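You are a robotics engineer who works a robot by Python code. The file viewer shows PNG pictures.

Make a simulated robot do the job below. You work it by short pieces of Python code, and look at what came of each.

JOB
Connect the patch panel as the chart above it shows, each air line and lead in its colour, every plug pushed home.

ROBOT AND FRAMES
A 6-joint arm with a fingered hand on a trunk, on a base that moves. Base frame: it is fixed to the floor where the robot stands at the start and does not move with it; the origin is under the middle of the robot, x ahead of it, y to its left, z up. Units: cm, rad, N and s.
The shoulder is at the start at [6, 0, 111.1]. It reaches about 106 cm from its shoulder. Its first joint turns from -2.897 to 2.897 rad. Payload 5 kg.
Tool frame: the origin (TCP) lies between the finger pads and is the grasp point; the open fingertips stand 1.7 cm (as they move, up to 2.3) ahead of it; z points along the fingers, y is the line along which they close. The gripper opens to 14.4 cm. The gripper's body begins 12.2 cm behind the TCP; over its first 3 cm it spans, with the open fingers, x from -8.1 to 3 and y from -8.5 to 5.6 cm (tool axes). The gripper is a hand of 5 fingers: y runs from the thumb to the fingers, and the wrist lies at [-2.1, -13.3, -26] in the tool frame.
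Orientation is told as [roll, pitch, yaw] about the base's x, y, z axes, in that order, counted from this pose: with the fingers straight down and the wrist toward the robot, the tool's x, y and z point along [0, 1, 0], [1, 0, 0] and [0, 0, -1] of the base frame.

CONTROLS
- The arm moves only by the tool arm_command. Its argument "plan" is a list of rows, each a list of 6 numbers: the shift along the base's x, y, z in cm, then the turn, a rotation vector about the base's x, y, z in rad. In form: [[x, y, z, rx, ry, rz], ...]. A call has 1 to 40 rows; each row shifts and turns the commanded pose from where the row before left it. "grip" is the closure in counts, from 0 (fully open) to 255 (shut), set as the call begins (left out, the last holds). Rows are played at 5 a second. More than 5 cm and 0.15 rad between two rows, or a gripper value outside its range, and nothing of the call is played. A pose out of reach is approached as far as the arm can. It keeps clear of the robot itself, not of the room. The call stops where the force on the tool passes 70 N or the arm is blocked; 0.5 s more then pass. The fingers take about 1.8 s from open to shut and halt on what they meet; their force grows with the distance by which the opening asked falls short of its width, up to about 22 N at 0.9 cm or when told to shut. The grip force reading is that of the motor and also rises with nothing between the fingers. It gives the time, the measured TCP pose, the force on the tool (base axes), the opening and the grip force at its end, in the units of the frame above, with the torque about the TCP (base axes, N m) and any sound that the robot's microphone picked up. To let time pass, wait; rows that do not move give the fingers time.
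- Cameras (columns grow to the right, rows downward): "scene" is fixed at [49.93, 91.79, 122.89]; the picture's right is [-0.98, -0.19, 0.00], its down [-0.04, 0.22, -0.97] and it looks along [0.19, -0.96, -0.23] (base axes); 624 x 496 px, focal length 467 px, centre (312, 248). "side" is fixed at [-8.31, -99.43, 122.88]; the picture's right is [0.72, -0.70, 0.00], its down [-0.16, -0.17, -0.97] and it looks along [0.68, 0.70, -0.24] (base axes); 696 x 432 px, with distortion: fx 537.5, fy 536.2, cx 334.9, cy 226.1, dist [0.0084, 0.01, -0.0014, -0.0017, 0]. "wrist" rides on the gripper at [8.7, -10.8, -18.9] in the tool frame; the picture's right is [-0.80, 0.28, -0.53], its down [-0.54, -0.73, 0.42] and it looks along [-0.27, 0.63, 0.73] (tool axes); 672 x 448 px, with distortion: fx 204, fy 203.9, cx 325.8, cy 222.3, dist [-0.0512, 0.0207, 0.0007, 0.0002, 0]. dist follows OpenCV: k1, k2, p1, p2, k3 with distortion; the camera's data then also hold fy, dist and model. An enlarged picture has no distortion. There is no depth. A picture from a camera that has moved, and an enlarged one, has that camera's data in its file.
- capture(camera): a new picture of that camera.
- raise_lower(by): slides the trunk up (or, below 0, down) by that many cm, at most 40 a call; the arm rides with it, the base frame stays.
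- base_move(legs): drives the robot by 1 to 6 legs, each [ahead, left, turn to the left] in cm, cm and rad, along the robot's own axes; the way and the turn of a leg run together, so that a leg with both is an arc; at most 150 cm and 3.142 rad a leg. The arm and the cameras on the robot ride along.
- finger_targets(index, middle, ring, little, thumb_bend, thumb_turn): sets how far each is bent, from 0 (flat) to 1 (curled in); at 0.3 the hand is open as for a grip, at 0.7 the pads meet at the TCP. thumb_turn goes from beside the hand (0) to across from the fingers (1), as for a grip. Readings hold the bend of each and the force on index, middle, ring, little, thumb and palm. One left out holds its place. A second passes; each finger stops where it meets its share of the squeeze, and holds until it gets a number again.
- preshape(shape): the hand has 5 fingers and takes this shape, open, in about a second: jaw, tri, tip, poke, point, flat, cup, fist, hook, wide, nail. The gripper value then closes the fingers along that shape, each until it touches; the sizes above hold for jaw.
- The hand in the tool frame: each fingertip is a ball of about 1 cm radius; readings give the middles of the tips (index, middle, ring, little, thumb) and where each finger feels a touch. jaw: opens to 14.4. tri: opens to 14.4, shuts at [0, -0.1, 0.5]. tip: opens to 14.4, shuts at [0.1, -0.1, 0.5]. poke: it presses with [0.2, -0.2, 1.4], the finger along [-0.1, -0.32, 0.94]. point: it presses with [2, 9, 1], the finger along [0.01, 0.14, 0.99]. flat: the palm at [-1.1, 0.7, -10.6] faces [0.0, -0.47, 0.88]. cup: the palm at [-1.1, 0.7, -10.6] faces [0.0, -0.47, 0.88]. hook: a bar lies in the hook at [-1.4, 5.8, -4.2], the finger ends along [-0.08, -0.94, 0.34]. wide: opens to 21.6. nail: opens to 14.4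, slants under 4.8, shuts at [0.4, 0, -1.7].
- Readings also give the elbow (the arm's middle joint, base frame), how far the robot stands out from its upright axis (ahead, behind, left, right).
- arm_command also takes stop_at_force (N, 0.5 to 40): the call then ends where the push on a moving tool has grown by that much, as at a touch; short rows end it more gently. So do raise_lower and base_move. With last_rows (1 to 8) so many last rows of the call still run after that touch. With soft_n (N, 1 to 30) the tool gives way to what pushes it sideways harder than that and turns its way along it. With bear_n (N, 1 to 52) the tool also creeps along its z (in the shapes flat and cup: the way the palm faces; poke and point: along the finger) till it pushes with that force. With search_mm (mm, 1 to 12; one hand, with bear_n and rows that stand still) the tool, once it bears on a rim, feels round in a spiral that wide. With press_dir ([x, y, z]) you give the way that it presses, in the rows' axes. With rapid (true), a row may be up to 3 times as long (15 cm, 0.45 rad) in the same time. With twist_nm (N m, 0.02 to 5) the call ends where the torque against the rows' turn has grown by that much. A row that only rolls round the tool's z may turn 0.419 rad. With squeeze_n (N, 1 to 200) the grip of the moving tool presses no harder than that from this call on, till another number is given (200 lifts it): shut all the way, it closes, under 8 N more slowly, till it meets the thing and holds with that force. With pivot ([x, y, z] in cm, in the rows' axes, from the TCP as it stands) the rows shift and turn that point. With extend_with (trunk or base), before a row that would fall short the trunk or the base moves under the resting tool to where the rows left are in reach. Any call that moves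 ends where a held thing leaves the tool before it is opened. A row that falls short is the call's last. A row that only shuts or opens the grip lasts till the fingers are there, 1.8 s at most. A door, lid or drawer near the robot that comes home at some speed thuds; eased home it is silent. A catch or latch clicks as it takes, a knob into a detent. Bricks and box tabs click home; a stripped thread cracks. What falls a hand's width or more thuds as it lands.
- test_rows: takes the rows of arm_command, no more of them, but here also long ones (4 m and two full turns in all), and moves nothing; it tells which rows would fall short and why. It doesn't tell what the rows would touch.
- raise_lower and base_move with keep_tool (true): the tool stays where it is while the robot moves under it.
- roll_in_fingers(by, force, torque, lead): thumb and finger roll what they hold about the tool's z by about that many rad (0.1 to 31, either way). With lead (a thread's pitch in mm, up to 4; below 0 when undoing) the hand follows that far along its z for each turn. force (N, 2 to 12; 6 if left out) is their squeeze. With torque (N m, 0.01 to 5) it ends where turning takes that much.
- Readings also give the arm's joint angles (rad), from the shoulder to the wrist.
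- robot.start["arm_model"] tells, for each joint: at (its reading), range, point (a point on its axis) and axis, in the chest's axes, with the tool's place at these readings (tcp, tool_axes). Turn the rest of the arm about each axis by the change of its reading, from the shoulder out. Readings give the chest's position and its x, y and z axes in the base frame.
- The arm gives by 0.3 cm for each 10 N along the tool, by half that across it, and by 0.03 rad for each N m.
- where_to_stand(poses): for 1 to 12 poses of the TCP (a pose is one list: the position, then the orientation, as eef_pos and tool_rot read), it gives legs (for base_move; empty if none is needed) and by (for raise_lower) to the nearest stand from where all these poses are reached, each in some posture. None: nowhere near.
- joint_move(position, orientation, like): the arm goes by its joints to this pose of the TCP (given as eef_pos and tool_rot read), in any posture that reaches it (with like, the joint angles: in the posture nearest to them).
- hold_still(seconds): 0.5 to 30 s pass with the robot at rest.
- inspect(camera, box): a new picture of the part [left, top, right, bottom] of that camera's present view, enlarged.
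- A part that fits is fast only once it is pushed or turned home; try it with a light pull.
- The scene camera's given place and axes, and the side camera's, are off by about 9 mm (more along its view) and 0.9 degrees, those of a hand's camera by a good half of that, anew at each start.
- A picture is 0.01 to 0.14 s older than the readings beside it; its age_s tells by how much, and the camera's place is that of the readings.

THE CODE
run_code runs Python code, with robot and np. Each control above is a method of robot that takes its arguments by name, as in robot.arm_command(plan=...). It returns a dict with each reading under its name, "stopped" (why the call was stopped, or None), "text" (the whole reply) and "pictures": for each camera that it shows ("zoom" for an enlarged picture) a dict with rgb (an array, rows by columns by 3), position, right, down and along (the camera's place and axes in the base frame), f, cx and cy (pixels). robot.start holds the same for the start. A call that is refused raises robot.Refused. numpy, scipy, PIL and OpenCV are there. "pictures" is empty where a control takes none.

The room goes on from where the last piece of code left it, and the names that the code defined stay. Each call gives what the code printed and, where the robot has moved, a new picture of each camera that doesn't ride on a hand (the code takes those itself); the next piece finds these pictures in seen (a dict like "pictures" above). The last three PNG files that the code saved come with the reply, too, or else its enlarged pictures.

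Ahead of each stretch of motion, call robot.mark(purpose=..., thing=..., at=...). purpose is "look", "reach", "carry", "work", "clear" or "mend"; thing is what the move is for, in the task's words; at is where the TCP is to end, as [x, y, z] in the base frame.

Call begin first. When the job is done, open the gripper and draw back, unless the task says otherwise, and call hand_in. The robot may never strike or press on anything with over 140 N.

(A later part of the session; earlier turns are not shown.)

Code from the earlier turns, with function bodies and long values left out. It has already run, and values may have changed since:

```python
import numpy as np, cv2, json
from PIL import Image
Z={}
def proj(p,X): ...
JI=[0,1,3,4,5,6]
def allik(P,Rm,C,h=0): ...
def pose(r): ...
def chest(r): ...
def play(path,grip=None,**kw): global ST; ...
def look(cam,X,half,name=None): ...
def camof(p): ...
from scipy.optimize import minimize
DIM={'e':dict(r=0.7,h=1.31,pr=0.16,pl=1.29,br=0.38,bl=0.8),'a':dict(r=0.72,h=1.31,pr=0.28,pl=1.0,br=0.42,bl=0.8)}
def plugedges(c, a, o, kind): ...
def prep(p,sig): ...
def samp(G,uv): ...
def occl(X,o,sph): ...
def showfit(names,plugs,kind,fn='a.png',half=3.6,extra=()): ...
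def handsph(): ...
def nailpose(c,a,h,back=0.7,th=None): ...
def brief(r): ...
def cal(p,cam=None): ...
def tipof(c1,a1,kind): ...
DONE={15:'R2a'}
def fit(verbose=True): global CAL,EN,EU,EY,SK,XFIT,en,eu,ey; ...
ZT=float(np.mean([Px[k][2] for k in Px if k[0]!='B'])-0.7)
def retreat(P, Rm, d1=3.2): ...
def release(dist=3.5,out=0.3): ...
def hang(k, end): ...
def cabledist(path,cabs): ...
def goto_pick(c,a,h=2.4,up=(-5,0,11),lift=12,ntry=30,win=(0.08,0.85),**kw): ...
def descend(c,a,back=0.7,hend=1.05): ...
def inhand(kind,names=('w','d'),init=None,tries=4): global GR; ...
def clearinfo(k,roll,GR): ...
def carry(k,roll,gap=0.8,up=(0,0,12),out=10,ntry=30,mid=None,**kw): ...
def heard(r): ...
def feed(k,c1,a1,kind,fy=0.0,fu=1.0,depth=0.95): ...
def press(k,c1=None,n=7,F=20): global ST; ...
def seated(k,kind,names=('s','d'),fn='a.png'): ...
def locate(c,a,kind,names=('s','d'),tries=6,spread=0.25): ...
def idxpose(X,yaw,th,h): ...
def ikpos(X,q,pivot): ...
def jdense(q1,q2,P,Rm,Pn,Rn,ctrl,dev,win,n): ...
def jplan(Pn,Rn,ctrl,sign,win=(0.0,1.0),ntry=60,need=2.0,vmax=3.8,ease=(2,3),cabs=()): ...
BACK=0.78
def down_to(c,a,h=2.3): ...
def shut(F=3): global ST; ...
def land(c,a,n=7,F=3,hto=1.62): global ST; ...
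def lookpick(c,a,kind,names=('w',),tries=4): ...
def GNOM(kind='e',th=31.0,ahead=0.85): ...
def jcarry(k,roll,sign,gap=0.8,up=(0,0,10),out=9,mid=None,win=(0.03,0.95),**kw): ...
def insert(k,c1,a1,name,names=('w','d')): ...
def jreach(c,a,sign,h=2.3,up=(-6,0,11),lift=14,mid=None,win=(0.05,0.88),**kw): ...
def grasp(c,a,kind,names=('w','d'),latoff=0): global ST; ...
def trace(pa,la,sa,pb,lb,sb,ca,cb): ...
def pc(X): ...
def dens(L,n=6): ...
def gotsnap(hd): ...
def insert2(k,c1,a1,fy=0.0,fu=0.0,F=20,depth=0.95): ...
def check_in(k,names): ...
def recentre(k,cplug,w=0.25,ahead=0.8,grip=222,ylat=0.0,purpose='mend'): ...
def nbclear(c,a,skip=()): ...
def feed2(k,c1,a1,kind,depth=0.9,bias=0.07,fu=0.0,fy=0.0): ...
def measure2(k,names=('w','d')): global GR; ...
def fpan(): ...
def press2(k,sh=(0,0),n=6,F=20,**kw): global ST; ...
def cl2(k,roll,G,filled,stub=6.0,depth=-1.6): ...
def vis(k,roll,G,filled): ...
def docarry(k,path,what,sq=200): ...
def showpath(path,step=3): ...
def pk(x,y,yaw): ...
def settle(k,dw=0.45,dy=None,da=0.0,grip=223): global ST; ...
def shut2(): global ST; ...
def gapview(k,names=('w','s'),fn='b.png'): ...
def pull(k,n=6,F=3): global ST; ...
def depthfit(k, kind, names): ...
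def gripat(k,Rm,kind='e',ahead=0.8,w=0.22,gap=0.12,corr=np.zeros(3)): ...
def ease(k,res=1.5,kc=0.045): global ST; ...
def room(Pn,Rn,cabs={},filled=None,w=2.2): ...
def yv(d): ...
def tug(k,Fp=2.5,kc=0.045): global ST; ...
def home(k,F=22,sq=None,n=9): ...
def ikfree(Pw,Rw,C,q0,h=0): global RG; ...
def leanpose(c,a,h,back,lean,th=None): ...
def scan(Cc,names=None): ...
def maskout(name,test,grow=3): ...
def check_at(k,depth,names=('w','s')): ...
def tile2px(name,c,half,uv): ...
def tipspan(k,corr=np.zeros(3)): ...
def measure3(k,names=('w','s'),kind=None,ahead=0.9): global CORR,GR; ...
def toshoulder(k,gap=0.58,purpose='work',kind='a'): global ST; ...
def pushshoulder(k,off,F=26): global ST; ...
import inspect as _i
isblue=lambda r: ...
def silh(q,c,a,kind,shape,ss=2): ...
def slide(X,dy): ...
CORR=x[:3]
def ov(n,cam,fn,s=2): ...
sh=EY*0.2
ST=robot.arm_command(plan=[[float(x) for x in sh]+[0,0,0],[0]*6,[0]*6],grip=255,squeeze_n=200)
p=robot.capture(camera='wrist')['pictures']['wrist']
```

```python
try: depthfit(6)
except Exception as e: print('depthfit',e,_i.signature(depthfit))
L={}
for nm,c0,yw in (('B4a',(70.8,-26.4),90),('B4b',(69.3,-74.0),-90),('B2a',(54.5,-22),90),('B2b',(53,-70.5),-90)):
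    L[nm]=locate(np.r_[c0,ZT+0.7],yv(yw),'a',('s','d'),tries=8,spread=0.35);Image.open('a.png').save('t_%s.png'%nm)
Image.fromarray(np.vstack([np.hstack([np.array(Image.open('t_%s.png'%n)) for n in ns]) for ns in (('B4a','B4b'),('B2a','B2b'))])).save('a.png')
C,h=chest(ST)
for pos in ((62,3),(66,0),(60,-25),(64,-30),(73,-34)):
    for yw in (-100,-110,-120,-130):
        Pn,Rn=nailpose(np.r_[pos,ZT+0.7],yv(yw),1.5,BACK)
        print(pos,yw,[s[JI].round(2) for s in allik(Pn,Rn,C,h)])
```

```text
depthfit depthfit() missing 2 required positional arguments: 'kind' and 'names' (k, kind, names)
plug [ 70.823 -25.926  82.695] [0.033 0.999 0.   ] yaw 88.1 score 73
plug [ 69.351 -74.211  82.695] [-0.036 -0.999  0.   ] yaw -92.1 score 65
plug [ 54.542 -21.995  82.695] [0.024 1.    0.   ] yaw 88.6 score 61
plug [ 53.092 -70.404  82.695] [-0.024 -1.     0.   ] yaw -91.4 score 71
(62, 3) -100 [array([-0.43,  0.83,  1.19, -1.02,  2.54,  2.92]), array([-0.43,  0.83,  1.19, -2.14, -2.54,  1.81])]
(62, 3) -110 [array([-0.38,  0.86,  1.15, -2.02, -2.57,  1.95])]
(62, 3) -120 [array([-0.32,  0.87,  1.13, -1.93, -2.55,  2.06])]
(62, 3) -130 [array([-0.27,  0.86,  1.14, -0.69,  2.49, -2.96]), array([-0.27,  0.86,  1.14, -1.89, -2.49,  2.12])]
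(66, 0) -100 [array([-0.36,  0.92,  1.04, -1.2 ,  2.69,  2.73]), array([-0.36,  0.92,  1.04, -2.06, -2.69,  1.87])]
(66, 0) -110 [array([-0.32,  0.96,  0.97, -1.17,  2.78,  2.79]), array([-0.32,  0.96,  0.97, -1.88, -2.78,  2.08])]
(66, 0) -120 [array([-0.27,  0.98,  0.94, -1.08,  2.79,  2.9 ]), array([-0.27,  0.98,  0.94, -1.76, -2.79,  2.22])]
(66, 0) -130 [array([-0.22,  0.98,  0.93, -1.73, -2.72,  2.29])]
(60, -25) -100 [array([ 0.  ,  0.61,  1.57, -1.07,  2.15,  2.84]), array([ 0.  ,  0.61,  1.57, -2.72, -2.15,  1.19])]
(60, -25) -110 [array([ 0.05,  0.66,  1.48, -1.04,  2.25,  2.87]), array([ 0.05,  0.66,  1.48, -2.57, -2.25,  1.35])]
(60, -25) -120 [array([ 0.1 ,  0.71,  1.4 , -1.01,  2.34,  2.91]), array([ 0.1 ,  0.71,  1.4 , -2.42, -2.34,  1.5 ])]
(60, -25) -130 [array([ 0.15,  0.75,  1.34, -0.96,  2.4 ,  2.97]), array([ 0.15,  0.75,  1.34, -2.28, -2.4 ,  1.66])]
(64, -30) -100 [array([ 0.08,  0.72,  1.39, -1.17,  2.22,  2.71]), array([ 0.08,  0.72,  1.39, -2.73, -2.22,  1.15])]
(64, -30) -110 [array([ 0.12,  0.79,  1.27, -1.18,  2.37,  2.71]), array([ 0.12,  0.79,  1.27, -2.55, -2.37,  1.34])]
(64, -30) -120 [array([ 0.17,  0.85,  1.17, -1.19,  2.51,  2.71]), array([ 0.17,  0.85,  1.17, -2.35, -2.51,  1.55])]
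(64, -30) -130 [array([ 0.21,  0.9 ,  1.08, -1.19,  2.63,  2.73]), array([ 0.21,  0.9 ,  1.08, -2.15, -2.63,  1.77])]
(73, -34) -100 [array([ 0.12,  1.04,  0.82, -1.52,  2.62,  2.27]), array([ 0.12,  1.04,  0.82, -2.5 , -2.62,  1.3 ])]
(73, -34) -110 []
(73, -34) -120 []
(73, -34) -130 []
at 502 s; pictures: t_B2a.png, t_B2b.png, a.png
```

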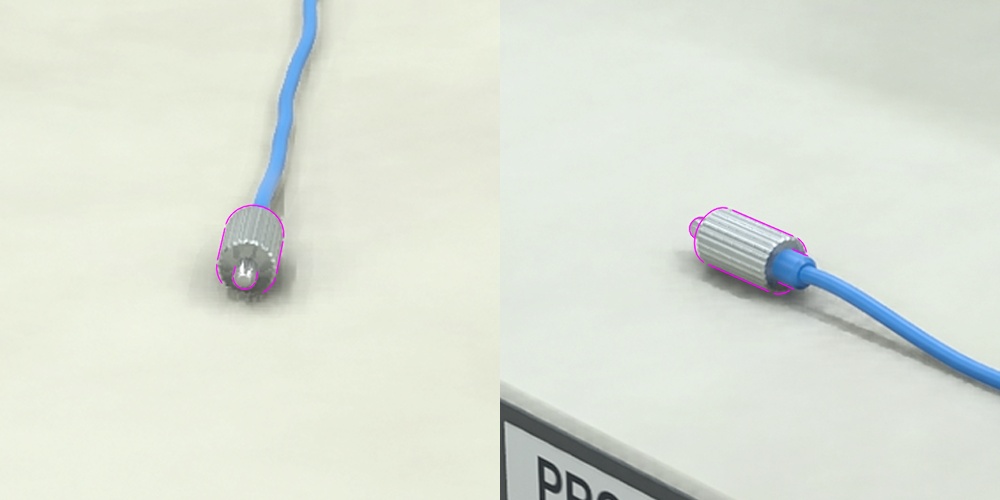

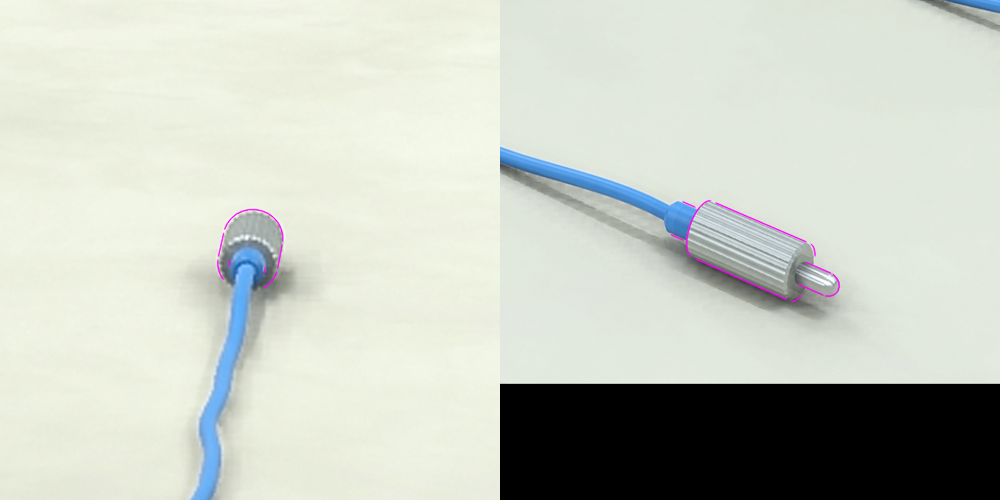

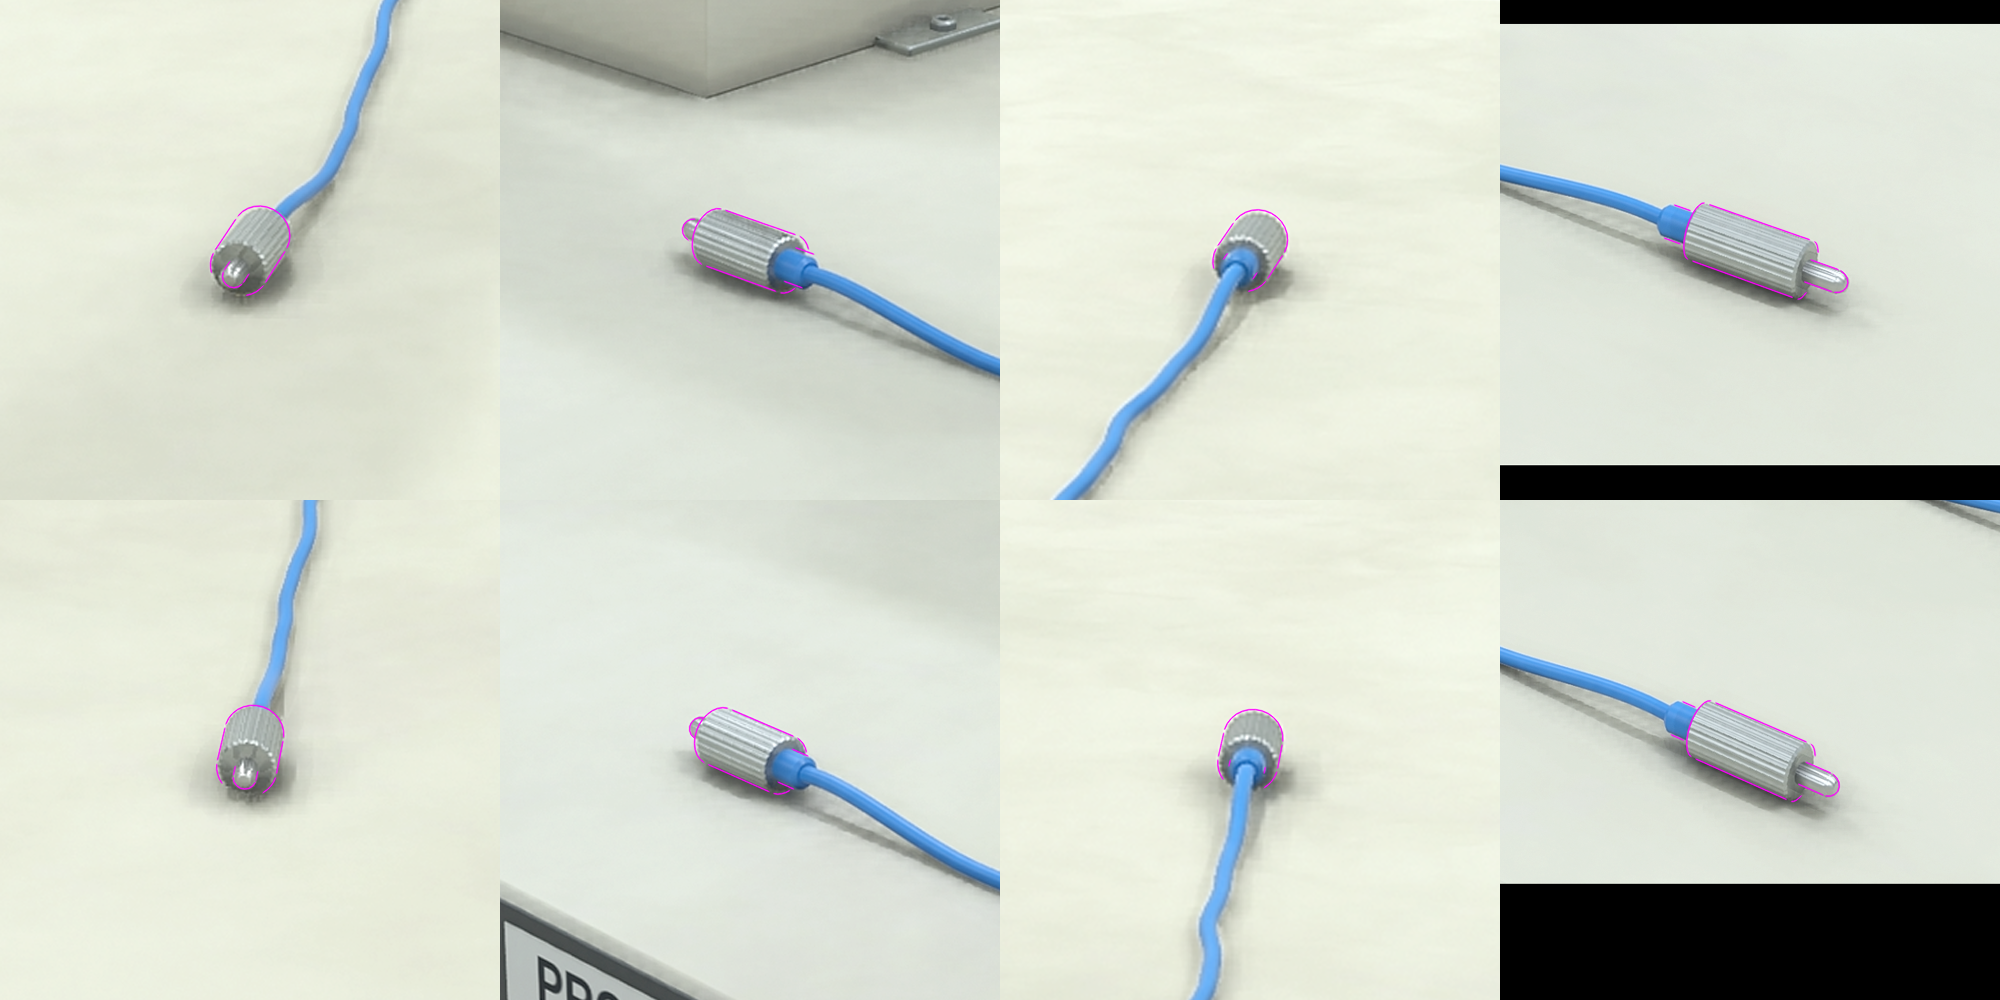

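```python
import time
try: depthfit(6,'e',('w','s'))
except Exception as e: print(e)
c,a=L['B4a']
path=jreach(c,a,+1,up=tuple(EN*10-EY*4),lift=15,h=2.5,mid=[(70,-10,106)])
showpath(path,2)
```

```text
jplan cost 34.0 dev [-0.39  0.11  0.17] rows 26 clear [1.6 5.3 2.1] from [0.02 0.5  1.35 0.5  1.59 1.77] to [ 0.63  0.38  1.91  0.84  1.02 -1.44] | every row is in reach
[ 83.5   7.8 102.8] z [ 0.56  0.82 -0.16] a [ 0.79 -0.1  -0.6 ] [14.7  6.7  2.7]
[ 79.6   4.2 104.6] z [ 0.52  0.84 -0.15] a [ 0.87 -0.09 -0.48] [15.9 10.2  6.4]
[ 77.1   0.6 105. ] z [ 0.45  0.88 -0.16] a [ 0.95 -0.03 -0.3 ] [15.9 11.5  7.8]
[ 75.5  -2.9 104.7] z [ 0.36  0.91 -0.2 ] a [ 0.99  0.08 -0.14] [15.7 11.9  7.4]
[ 74.3  -6.3 104.1] z [ 0.26  0.93 -0.26] a [0.98 0.22 0.  ] [15.4 11.3  6.8]
[ 73.4  -9.5 103.1] z [ 0.16  0.93 -0.32] a [0.92 0.37 0.12] [15.1 10.4  6.8]
[ 72.7 -12.5 101.8] z [ 0.06  0.92 -0.4 ] a [0.82 0.53 0.22] [14.7  9.5  6.7]
[ 72.3 -15.3 100.3] z [-0.01  0.88 -0.48] a [0.68 0.68 0.28] [14.   9.3  7.2]
[ 71.9 -18.   98.6] z [-0.05  0.82 -0.57] a [0.52 0.8  0.31] [12.7  9.2  8.2]
[ 71.7 -20.5  96.5] z [-0.05  0.75 -0.66] a [0.35 0.89 0.3 ] [11.2  9.3  9.5]
[ 71.4 -22.9  93.9] z [-0.02  0.65 -0.76] a [0.18 0.96 0.23] [ 9.7  9.8 10.9]
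[ 71.1 -25.2  90.3] z [ 0.04  0.53 -0.84] a [0.05 0.99 0.1 ] [ 7.3 10.2 12.5]
[ 70.8 -26.7  85.6] z [ 0.03  0.52 -0.85] a [0.03 1.   0.08] [ 2.6 10.4 14.7]
at 502 s; pictures: scene, side
```

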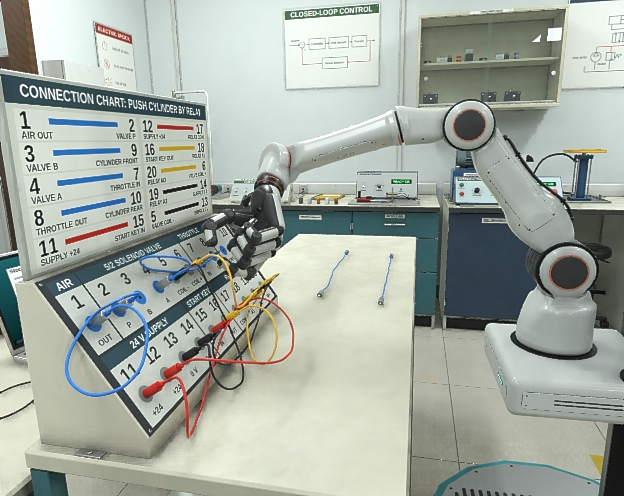

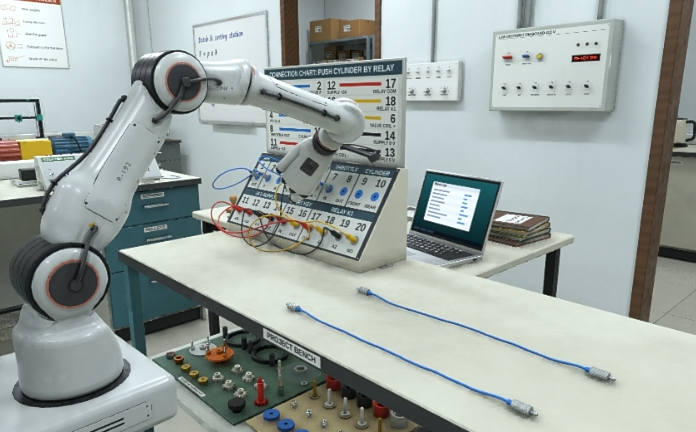

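```python
X=SK[18]+EN*6
ps_=look('scene',X,16,'s');pd_=look('side',X,16,'d')
Image.fromarray(cv2.resize(ps_['rgb'],None,fx=2,fy=2)).save('a.png');Image.fromarray(cv2.resize(pd_['rgb'],None,fx=2,fy=2)).save('b.png')
```

```text
at 502 s; pictures: a.png, b.png
```

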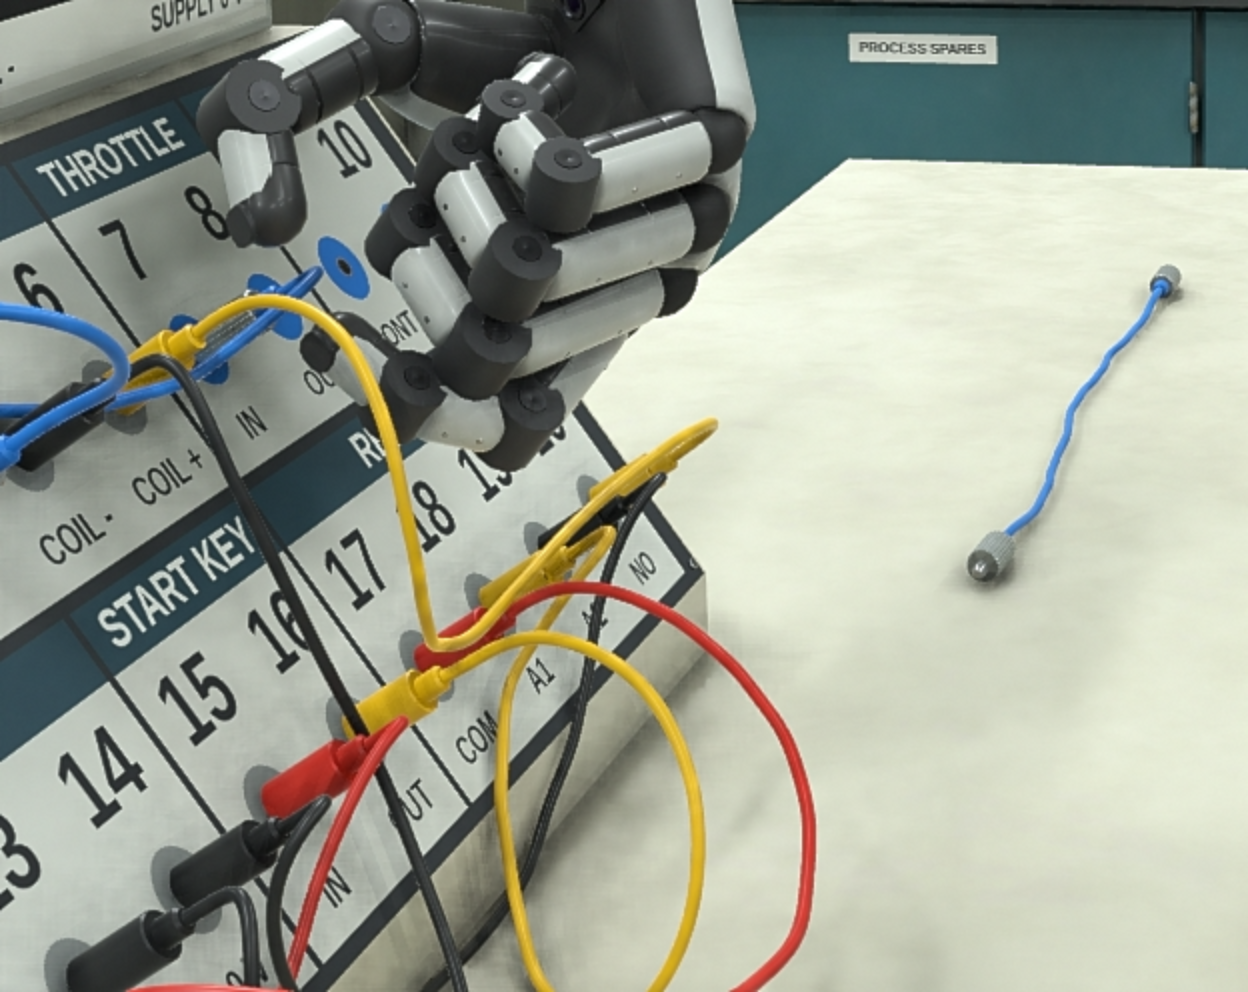

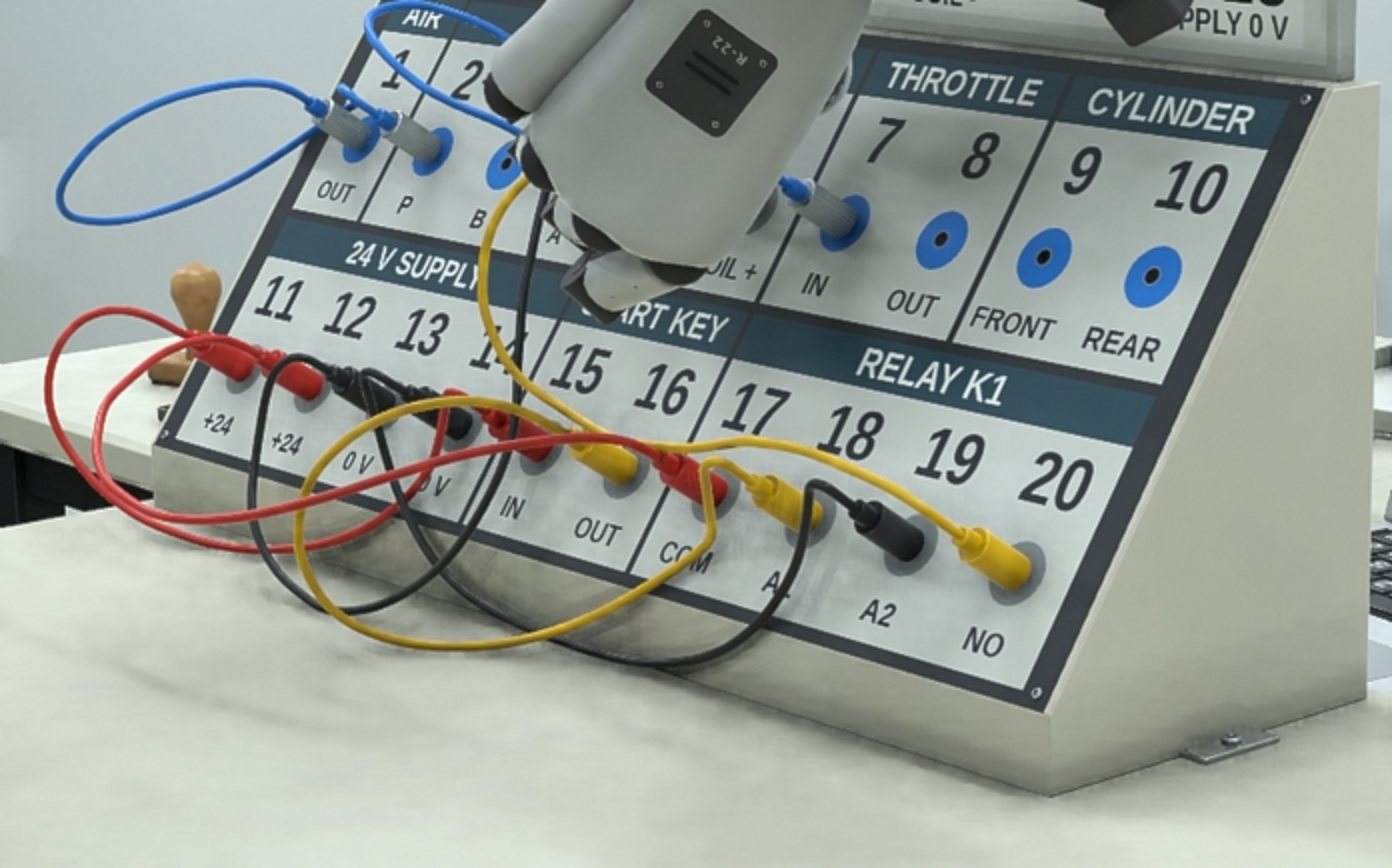

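```python
CY=dens(np.array([SK[20]+EN*3.4,SK[20]+EN*6+EY*2,SK[19]+EN*6.5+EU*1,SK[18]+EN*5+EU*1,SK[17]+EN*4.5+EU*1.2]))
print(cabledist(path,[CY]))
robot.mark(purpose='reach',thing='air line plug',at=[float(x) for x in path[-1][0]])
play(path,grip=216)
c,a=locate(*L['B4a'],'a',('w','s'),tries=4,spread=0.15);print(c-L['B4a'][0])
```

```text
[ 4.8  6.2  7.   7.   6.5  6.   5.9  6.2  6.3  6.5  6.6  6.8  7.2  7.8  8.4  9.   9.5 10.1 10.6 11.3 11.9 12.6 13.4 14.5 15.4 15.8]
t 508.1 stopped None pos [ 71.15 -26.13  82.63] err [ 0.25 -0.11 -0.11] rot err [-0.002 -0.002 -0.003] F [0.4, 0.4, -0.2] w 2.27 ff [0.0, 0.0, 0.0, 0.0, 0.0, 0.0] q [ 0.62  0.37  1.92  0.85  1.01 -1.44] chest z 96.14
plug [ 70.802 -25.94   82.695] [0.138 0.99  0.   ] yaw 82.1 score 43
[-0.022 -0.015  0.   ]
at 508 s; pictures: scene, side, a.png
```

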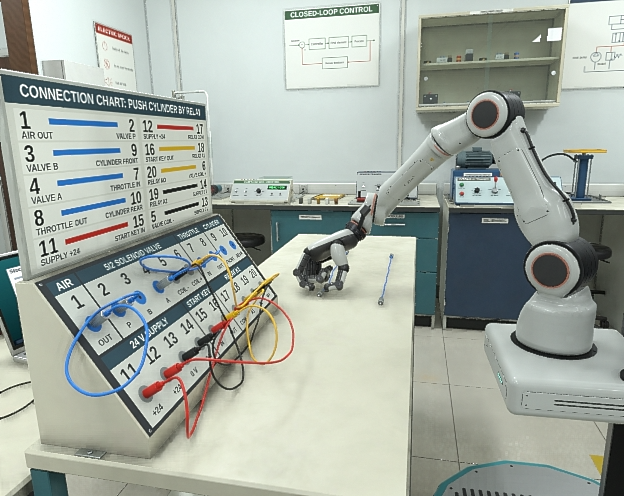

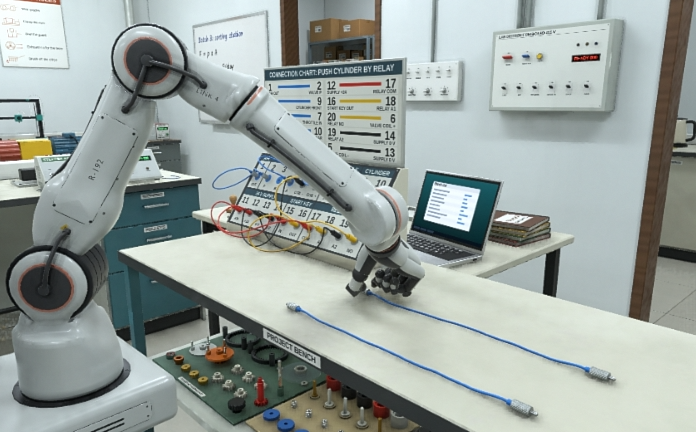

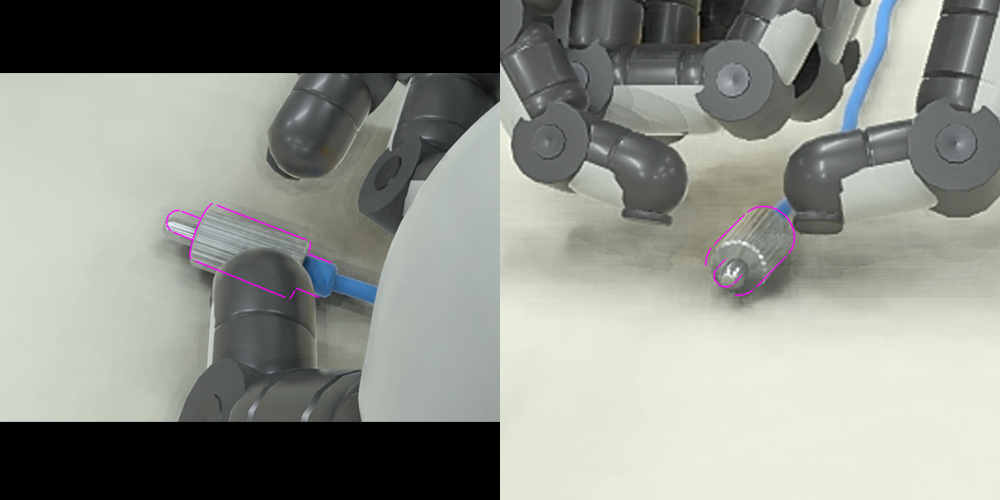

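```python
c=L['B4a'][0];a=yv(87)
ok=grasp(c,a,'a',('w','s'))
GR=GNOM('a',th=29,ahead=0.9)
path=jcarry(8,-100,+1,gap=0.85,up=(-3,0,14),out=11,mid=[(66,-12,106)]);showpath(path,2);print(cabledist(path,[CY]))
```

```text
landed h 1.25 along -0.83 lat 0.04 F [0.1, -0.8, 4.4] [-0.29, -0.02, 2.17] ff [1.5, 0.0, 0.0, 0.1, 3.3, 0.0] touch [[-0.31, 1.57, -0.62], None, None, None, [-0.32, -2.44, -0.73]]
{'t': 511.1, 'stopped': None, 'eef_pos': [70.85, -25.84, 81.43], 'force': [0.2, -0.2, 0.8], 'mean force': [-0.34, -0.24, 3.15], 'width': 0.92, 'grip_force': 2.9, 'finger forces': [2.5, 0.0, 0.0, 0.0, 3.3, 0.0], 'touch': [[0.27, 0.47, -1.46], None, None, None, [0.0, -1.31, -1.33]]} tips [0.45, 1.3, -1.58] [0.39, -1.69, -1.86] []
jplan cost 31.9 dev [-0.45  0.13  0.22] rows 25 clear [0.3 2.8 3.8] from [ 0.62  0.38  1.94  0.89  0.98 -1.46] to [0.18 0.63 1.18 0.35 1.82 1.58] | every row is in reach
[ 70.4 -26.5  84.6] z [ 0.04  0.52 -0.85] a [0.03 1.   0.04] [ 1.7 10.6 15.1]
[ 69.3 -24.9  90.6] z [ 0.01  0.62 -0.79] a [0.13 0.98 0.15] [ 6.8 11.4 13.3]
[ 68.9 -22.4  94.8] z [-0.05  0.72 -0.7 ] a [0.27 0.93 0.24] [ 9.9 11.8 11.8]
[ 69.  -19.9  97.8] z [-0.08  0.79 -0.61] a [0.42 0.86 0.27] [12.2 12.  10.7]
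[ 69.4 -17.3 100.1] z [-0.07  0.85 -0.52] a [0.58 0.77 0.25] [14.  12.   9.8]
[ 70.3 -14.7 101.9] z [-0.03  0.89 -0.45] a [0.73 0.66 0.18] [15.4 11.9  9.3]
[ 71.4 -12.1 103.4] z [ 0.05  0.92 -0.38] a [0.85 0.52 0.1 ] [16.  12.1  9. ]
[ 73.   -9.6 104.4] z [ 0.15  0.94 -0.32] a [ 0.93  0.37 -0.01] [16.4 12.3  8.5]
[ 74.9  -7.2 105.1] z [ 0.25  0.93 -0.26] a [ 0.97  0.23 -0.13] [16.6 12.2  8. ]
[ 77.3  -4.9 105.2] z [ 0.35  0.91 -0.21] a [ 0.96  0.11 -0.27] [16.6 11.4  7.9]
[ 80.3  -2.9 104.6] z [ 0.44  0.88 -0.17] a [ 0.91  0.02 -0.42] [16.2  9.3  6.5]
[ 84.2  -1.5 102.7] z [ 0.51  0.85 -0.16] a [ 0.83 -0.03 -0.56] [14.8  5.8  5.2]
[ 86.6  -1.3 100.8] z [ 0.51  0.85 -0.15] a [ 0.82 -0.02 -0.58] [12.9  2.8  3.8]
[15.9 15.1 14.3 13.6 13.  12.5 12.1 11.5 11.  10.4  9.9  9.4  9.   8.7  8.5  8.2  7.7  7.1  6.5  5.7  5.1  4.5  3.8  3.2  3. ]
at 511 s; pictures: scene, side, a.png
```

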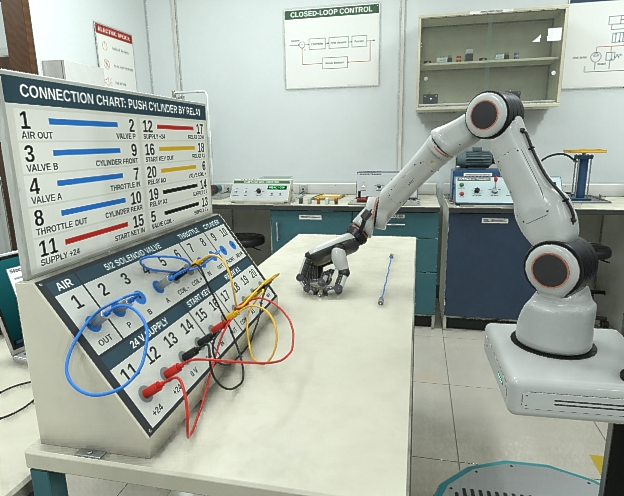

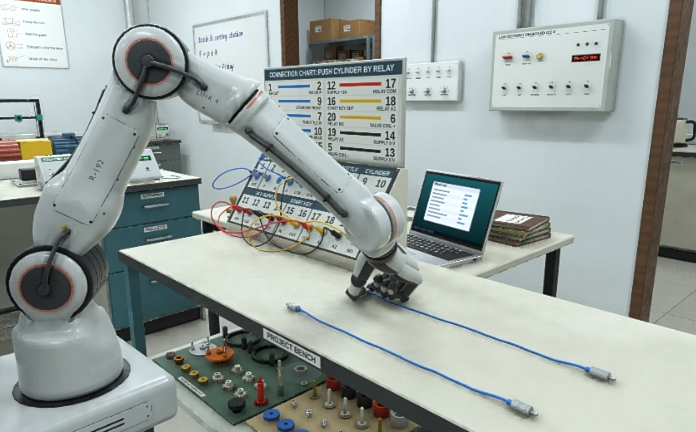

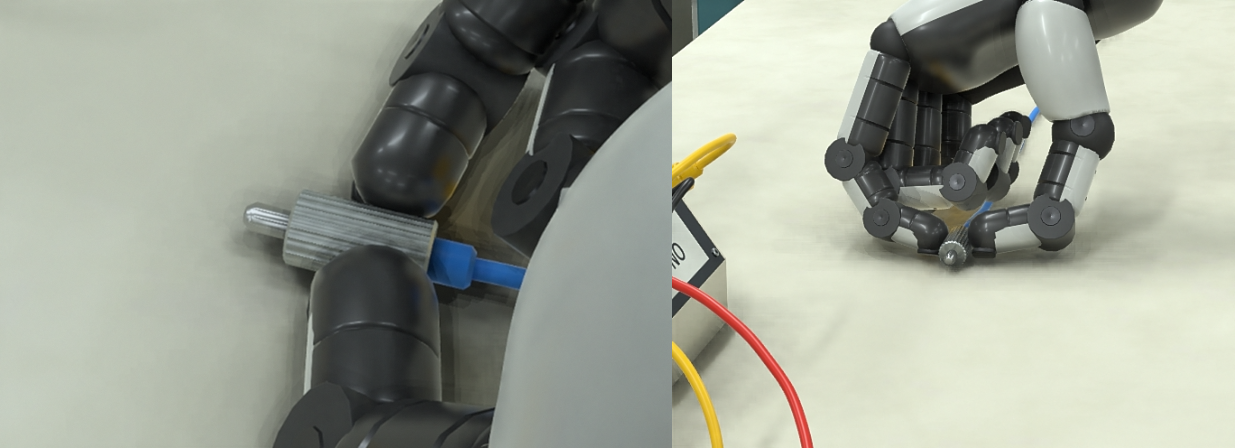

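```python
docarry(8,path,'air line plug',sq=14); c1,a1=measure3(8,ahead=0.85)
```

```text
t 517.0 stopped None pos [ 87.54   0.64 100.79] err [0.24 0.17 0.11] rot err [ 0.003 -0.001  0.002] F [-0.3, 0.3, 0.4] w 0.51 ff [9.2, 0.0, 0.1, 0.1, 8.3, 0.1] q [0.17 0.64 1.17 0.35 1.82 1.58] chest z 96.18
{'t': 517.0, 'stopped': None, 'eef_pos': [87.54, 0.64, 100.79], 'force': [-0.3, 0.3, 0.4], 'mean force': None, 'width': 0.51, 'grip_force': 6.4, 'finger forces': [9.2, 0.0, 0.1, 0.1, 8.3, 0.1], 'touch': [[0.15, 0.48, -1.03], None, None, None, [0.4, -0.76, -0.97]]} tips [0.54, 1.21, -1.52] [0.31, -1.55, -1.75] []
wrist rings [6, 7, 8, 9, 6, 7, 8, 9, 10, 16, 17, 18, 19] corr [ 0.139 -0.038  0.051 -0.     0.003  0.001] res 0.01865400889017188
tip (y,u,n) [0.35 0.37 0.76] axis err deg (y,u) [0.3 2.9] tool c [ 0.693 -0.104 -0.693] a [ 0.867 -0.069  0.493]
scores [69, 58, 53, 49, 48, 34] spread [0.   0.11 0.15 0.2  0.21 0.27]
at 517 s; pictures: scene, side, a.png
```

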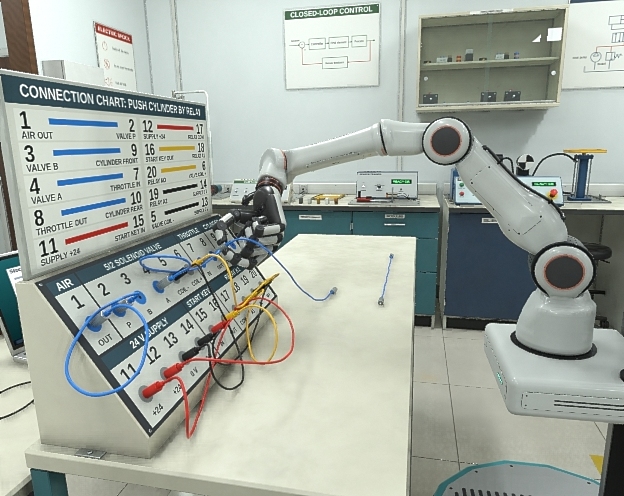

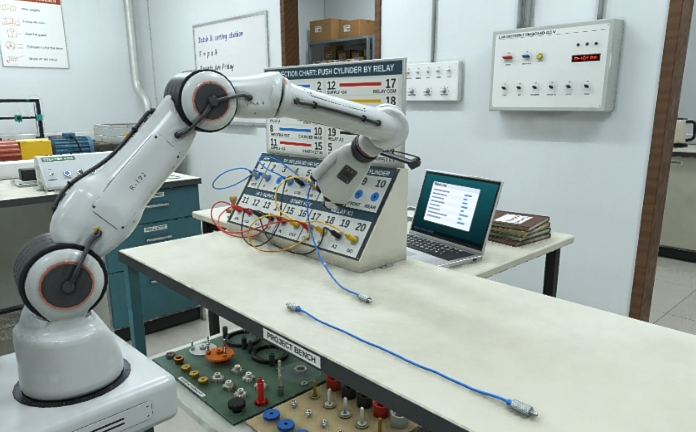

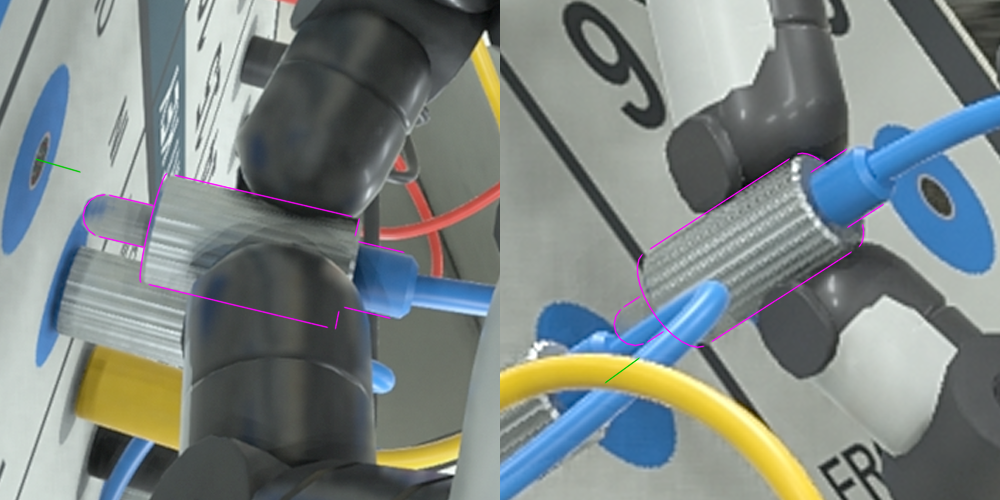

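```python
d=feed2(8,c1,a1,'a',depth=0.7,bias=0); print(fpan()); gapview(8)
```

```text
t 519.3 stopped None pos [88.27  0.2  99.65] err [-0.29 -0.07 -0.07] rot err [-0.001  0.    -0.004] F [-4.6, -0.7, 1.8] w 0.52 ff [12.1, 0.0, 0.1, 0.1, 10.7, 0.0] q [0.18 0.67 1.13 0.35 1.82 1.58] chest z 96.18
depth by arm 0.50 F 4.8 [-0.01, 0.03, -0.04] [0.54, 1.21, -1.52] [0.31, -1.54, -1.79] []
[-0.8 -1.2  4.8]
at 519 s; pictures: scene, side, b.png
```

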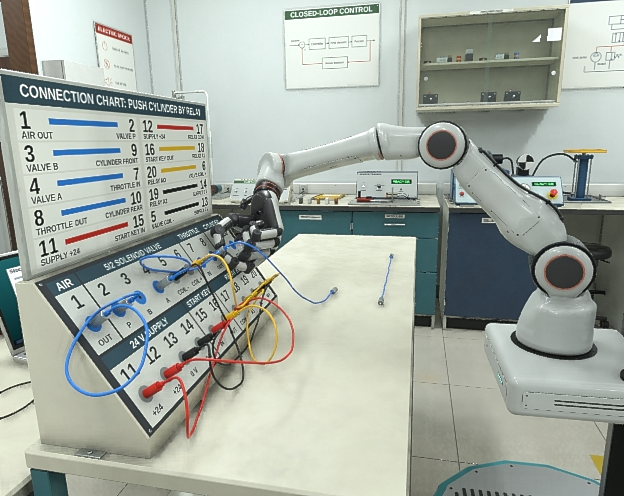

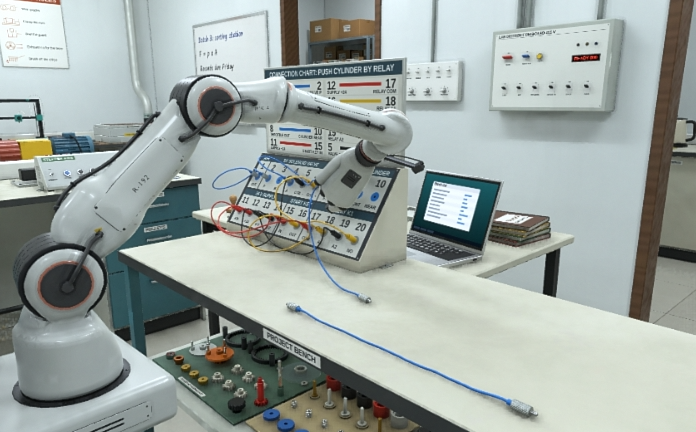

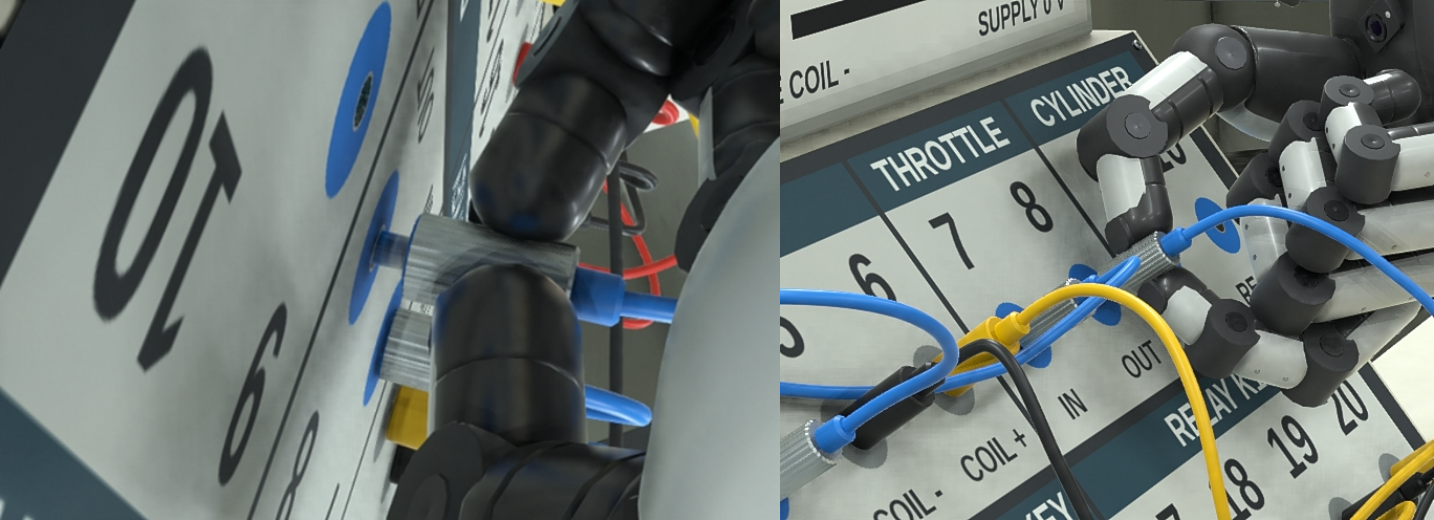

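```python
def toboot(k,gap=0.64,ahead=2.3,dy=0.0):
    f=fpan();P,Rm=pose(ST)
    Pn=gripat(k,Rm,kind='a',gap=gap,corr=CORR,ahead=ahead,w=0.08)+EY*dy
    robot.mark(purpose='work',thing='air plug into socket %d'%k,at=[float(x) for x in Pn-EN*0.7])
    sp=EN*max(f[2],0)*0.03;d=Pn-P-sp;dl=d-EN*(d@EN);dn=EN*(d@EN)
    play([(P+sp+dl*f_+dn*g,Rm) for f_,g in ((0.1,0.0),(0.7,0.25),(1,0.7),(1,1))],grip=225)
    dd=pose(ST)[0]-Pn;off=np.array([dd@EY,dd@EU,dd@EN]);print('off',off.round(2),fpan());return off
off=toboot(8);c2,a2=check_at(8,0.3);tipspan(8,CORR)
B=c2-a2*1.7-SK[8];print('boot',np.round([B@EY,B@EU,B@EN],2))
```

```text
t 520.8 stopped None pos [ 87.24   1.02 100.78] err [ 0.2  -0.08 -0.09] rot err [0. 0. 0.] F [0.4, 0.0, -0.7] w 1.84 ff [0.0, 0.0, 0.0, 0.0, 0.0, 0.0] q [0.17 0.62 1.19 0.36 1.81 1.59] chest z 96.18
off [-0.07  0.04 -0.22] [ 0.  -0.3 -0.7]
wrist rings [6, 7, 8, 9, 8, 9, 10, 16, 17, 18, 19] corr [ 0.127 -0.02   0.143 -0.001  0.003  0.001] res 0.017890177192897205
tip (y,u,n) [-0.32  0.12 -0.3 ] axis err deg (y,u) [-10.    8.5] tool c [ 2.223  0.022 -0.632] a [ 0.918 -0.196  0.345]
    [ 0.47 -1.88  3.88]    [-0.47  1.91  3.92]
boot [ 0.36 -0.46  3.51]
at 521 s; pictures: scene, side, a.png
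```

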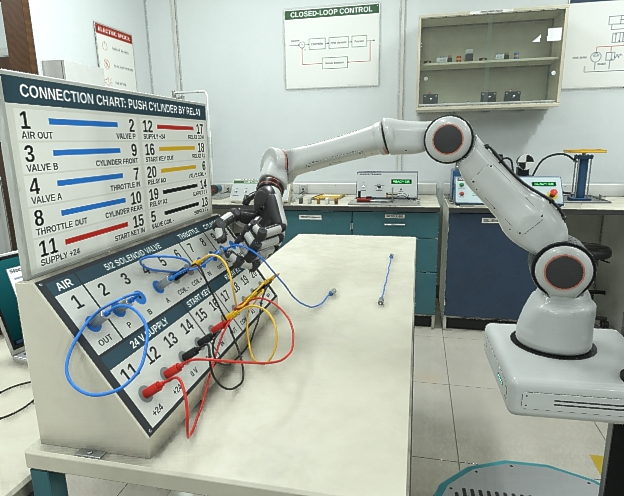

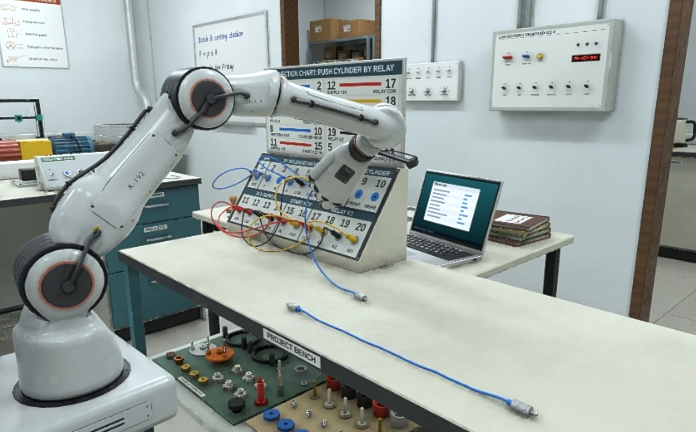

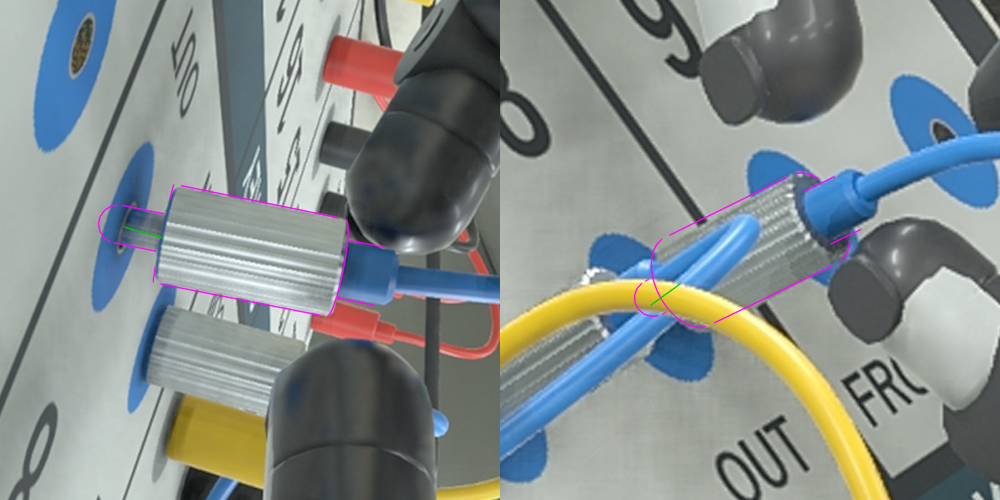

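```python
def leanfit(k,names=('w','s'),kind='a',depth=0.3):
    D=DIM[kind];Q=[cal(Z[n],camof(Z[n])) for n in names];sph=handsph()
    def un(x):
        b=EN+EY*x[0]/3.5+EU*x[1]/3.5;b/=np.linalg.norm(b);return SK[k]+b*(D['h']+D['pl']-depth-x[2])+EU*x[3]*0.3,-b
    def score(x,Gs):
        cc,aa=un(x);tot=0
        for q,G_ in zip(Q,Gs):
            Ls=plugedges(cc,aa,q['position'],kind);X=np.vstack(Ls);uv=proj(q,X);i=0;N=[]
            for l_ in Ls: N.append(np.gradient(uv[i:i+len(l_)],axis=0));i+=len(l_)
            N=np.vstack(N);N/=np.linalg.norm(N,axis=1)[:,None]+1e-9
            g=np.tanh(np.linalg.norm(samp(G_[0],uv)*N[:,1:]-samp(G_[1],uv)*N[:,:1],axis=1)/2.0);vis=~occl(X,q['position'],sph)
            tot+=(g*vis).sum()+0.3*(~vis).sum()
        return -tot+(x[3]/0.15)**2
    GG=[[prep(q,s) for q in Q] for s in (2.5,1.3)];res=[]
    for y0 in (-0.4,-0.1,0.15,0.4):
        for u0 in (-0.35,0,0.3):
            x=np.array([y0,u0,0,0.])
            for s,Gs in zip((2.5,1.3),GG):
                r=minimize(score,x,args=(Gs,),method='Nelder-Mead',options=dict(initial_simplex=np.vstack([x,x+np.eye(4)*0.035*s]),xatol=0.004,fatol=0.02,maxfev=160));x=r.x
            res.append((r.fun,x))
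    res.sort(key=lambda r:r[0]);print([(round(-f),x[:3].round(2).tolist()) for f,x in res[:5]])
    cc,aa=un(res[0][1]);showfit(list(names),[(cc,aa)],kind,extra=[[SK[k],SK[k]+EN*0.6]],half=3.2)
    B=cc-aa*1.7-SK[k];B=np.array([B@EY,B@EU,B@EN]);print('boot',B.round(2));return B
B=leanfit(8)
```

```text
[(84, [0.22, -0.45, -0.02]), (84, [0.22, -0.44, -0.03]), (84, [0.23, -0.45, -0.02]), (84, [0.22, -0.44, -0.03]), (84, [0.21, -0.44, -0.03])]
boot [ 0.23 -0.45  3.6 ]
at 521 s; pictures: a.png
```

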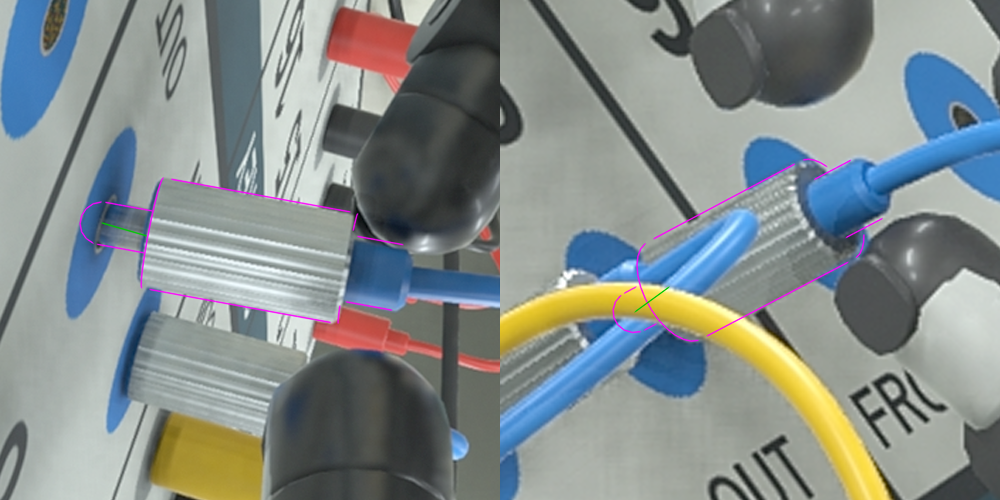

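```python
def onboot(k,B,off):
    global ST
    sh=EY*np.clip(B[0]*0.8-off[0]-0.08,-0.4,0.45)+EU*(-off[1]+B[1]*0.1)+EN*(0.05-off[2])
    ST=robot.arm_command(plan=[[float(x) for x in sh]+[0,0,0]]+[[0]*6]*3,grip=255,squeeze_n=12)
    print('shut',ST['width'],ST['finger forces'],fpan(),ST['fingertips'][0],ST['fingertips'][4]);tipspan(k,CORR)
onboot(8,B,off);gapview(8)
```

```text
shut 0.58 [1.2, 0.1, 0.0, 0.0, 0.7, 0.0] [0.2 0.6 0.8] [0.49, 1.49, -1.66] [0.28, -1.2, -1.84]
    [ 0.34 -1.48  3.99]    [-0.21  1.16  4.21]    [ 0.17 -0.69  3.87]    [-0.08  0.15  3.95]
at 522 s; pictures: scene, side, b.png
```

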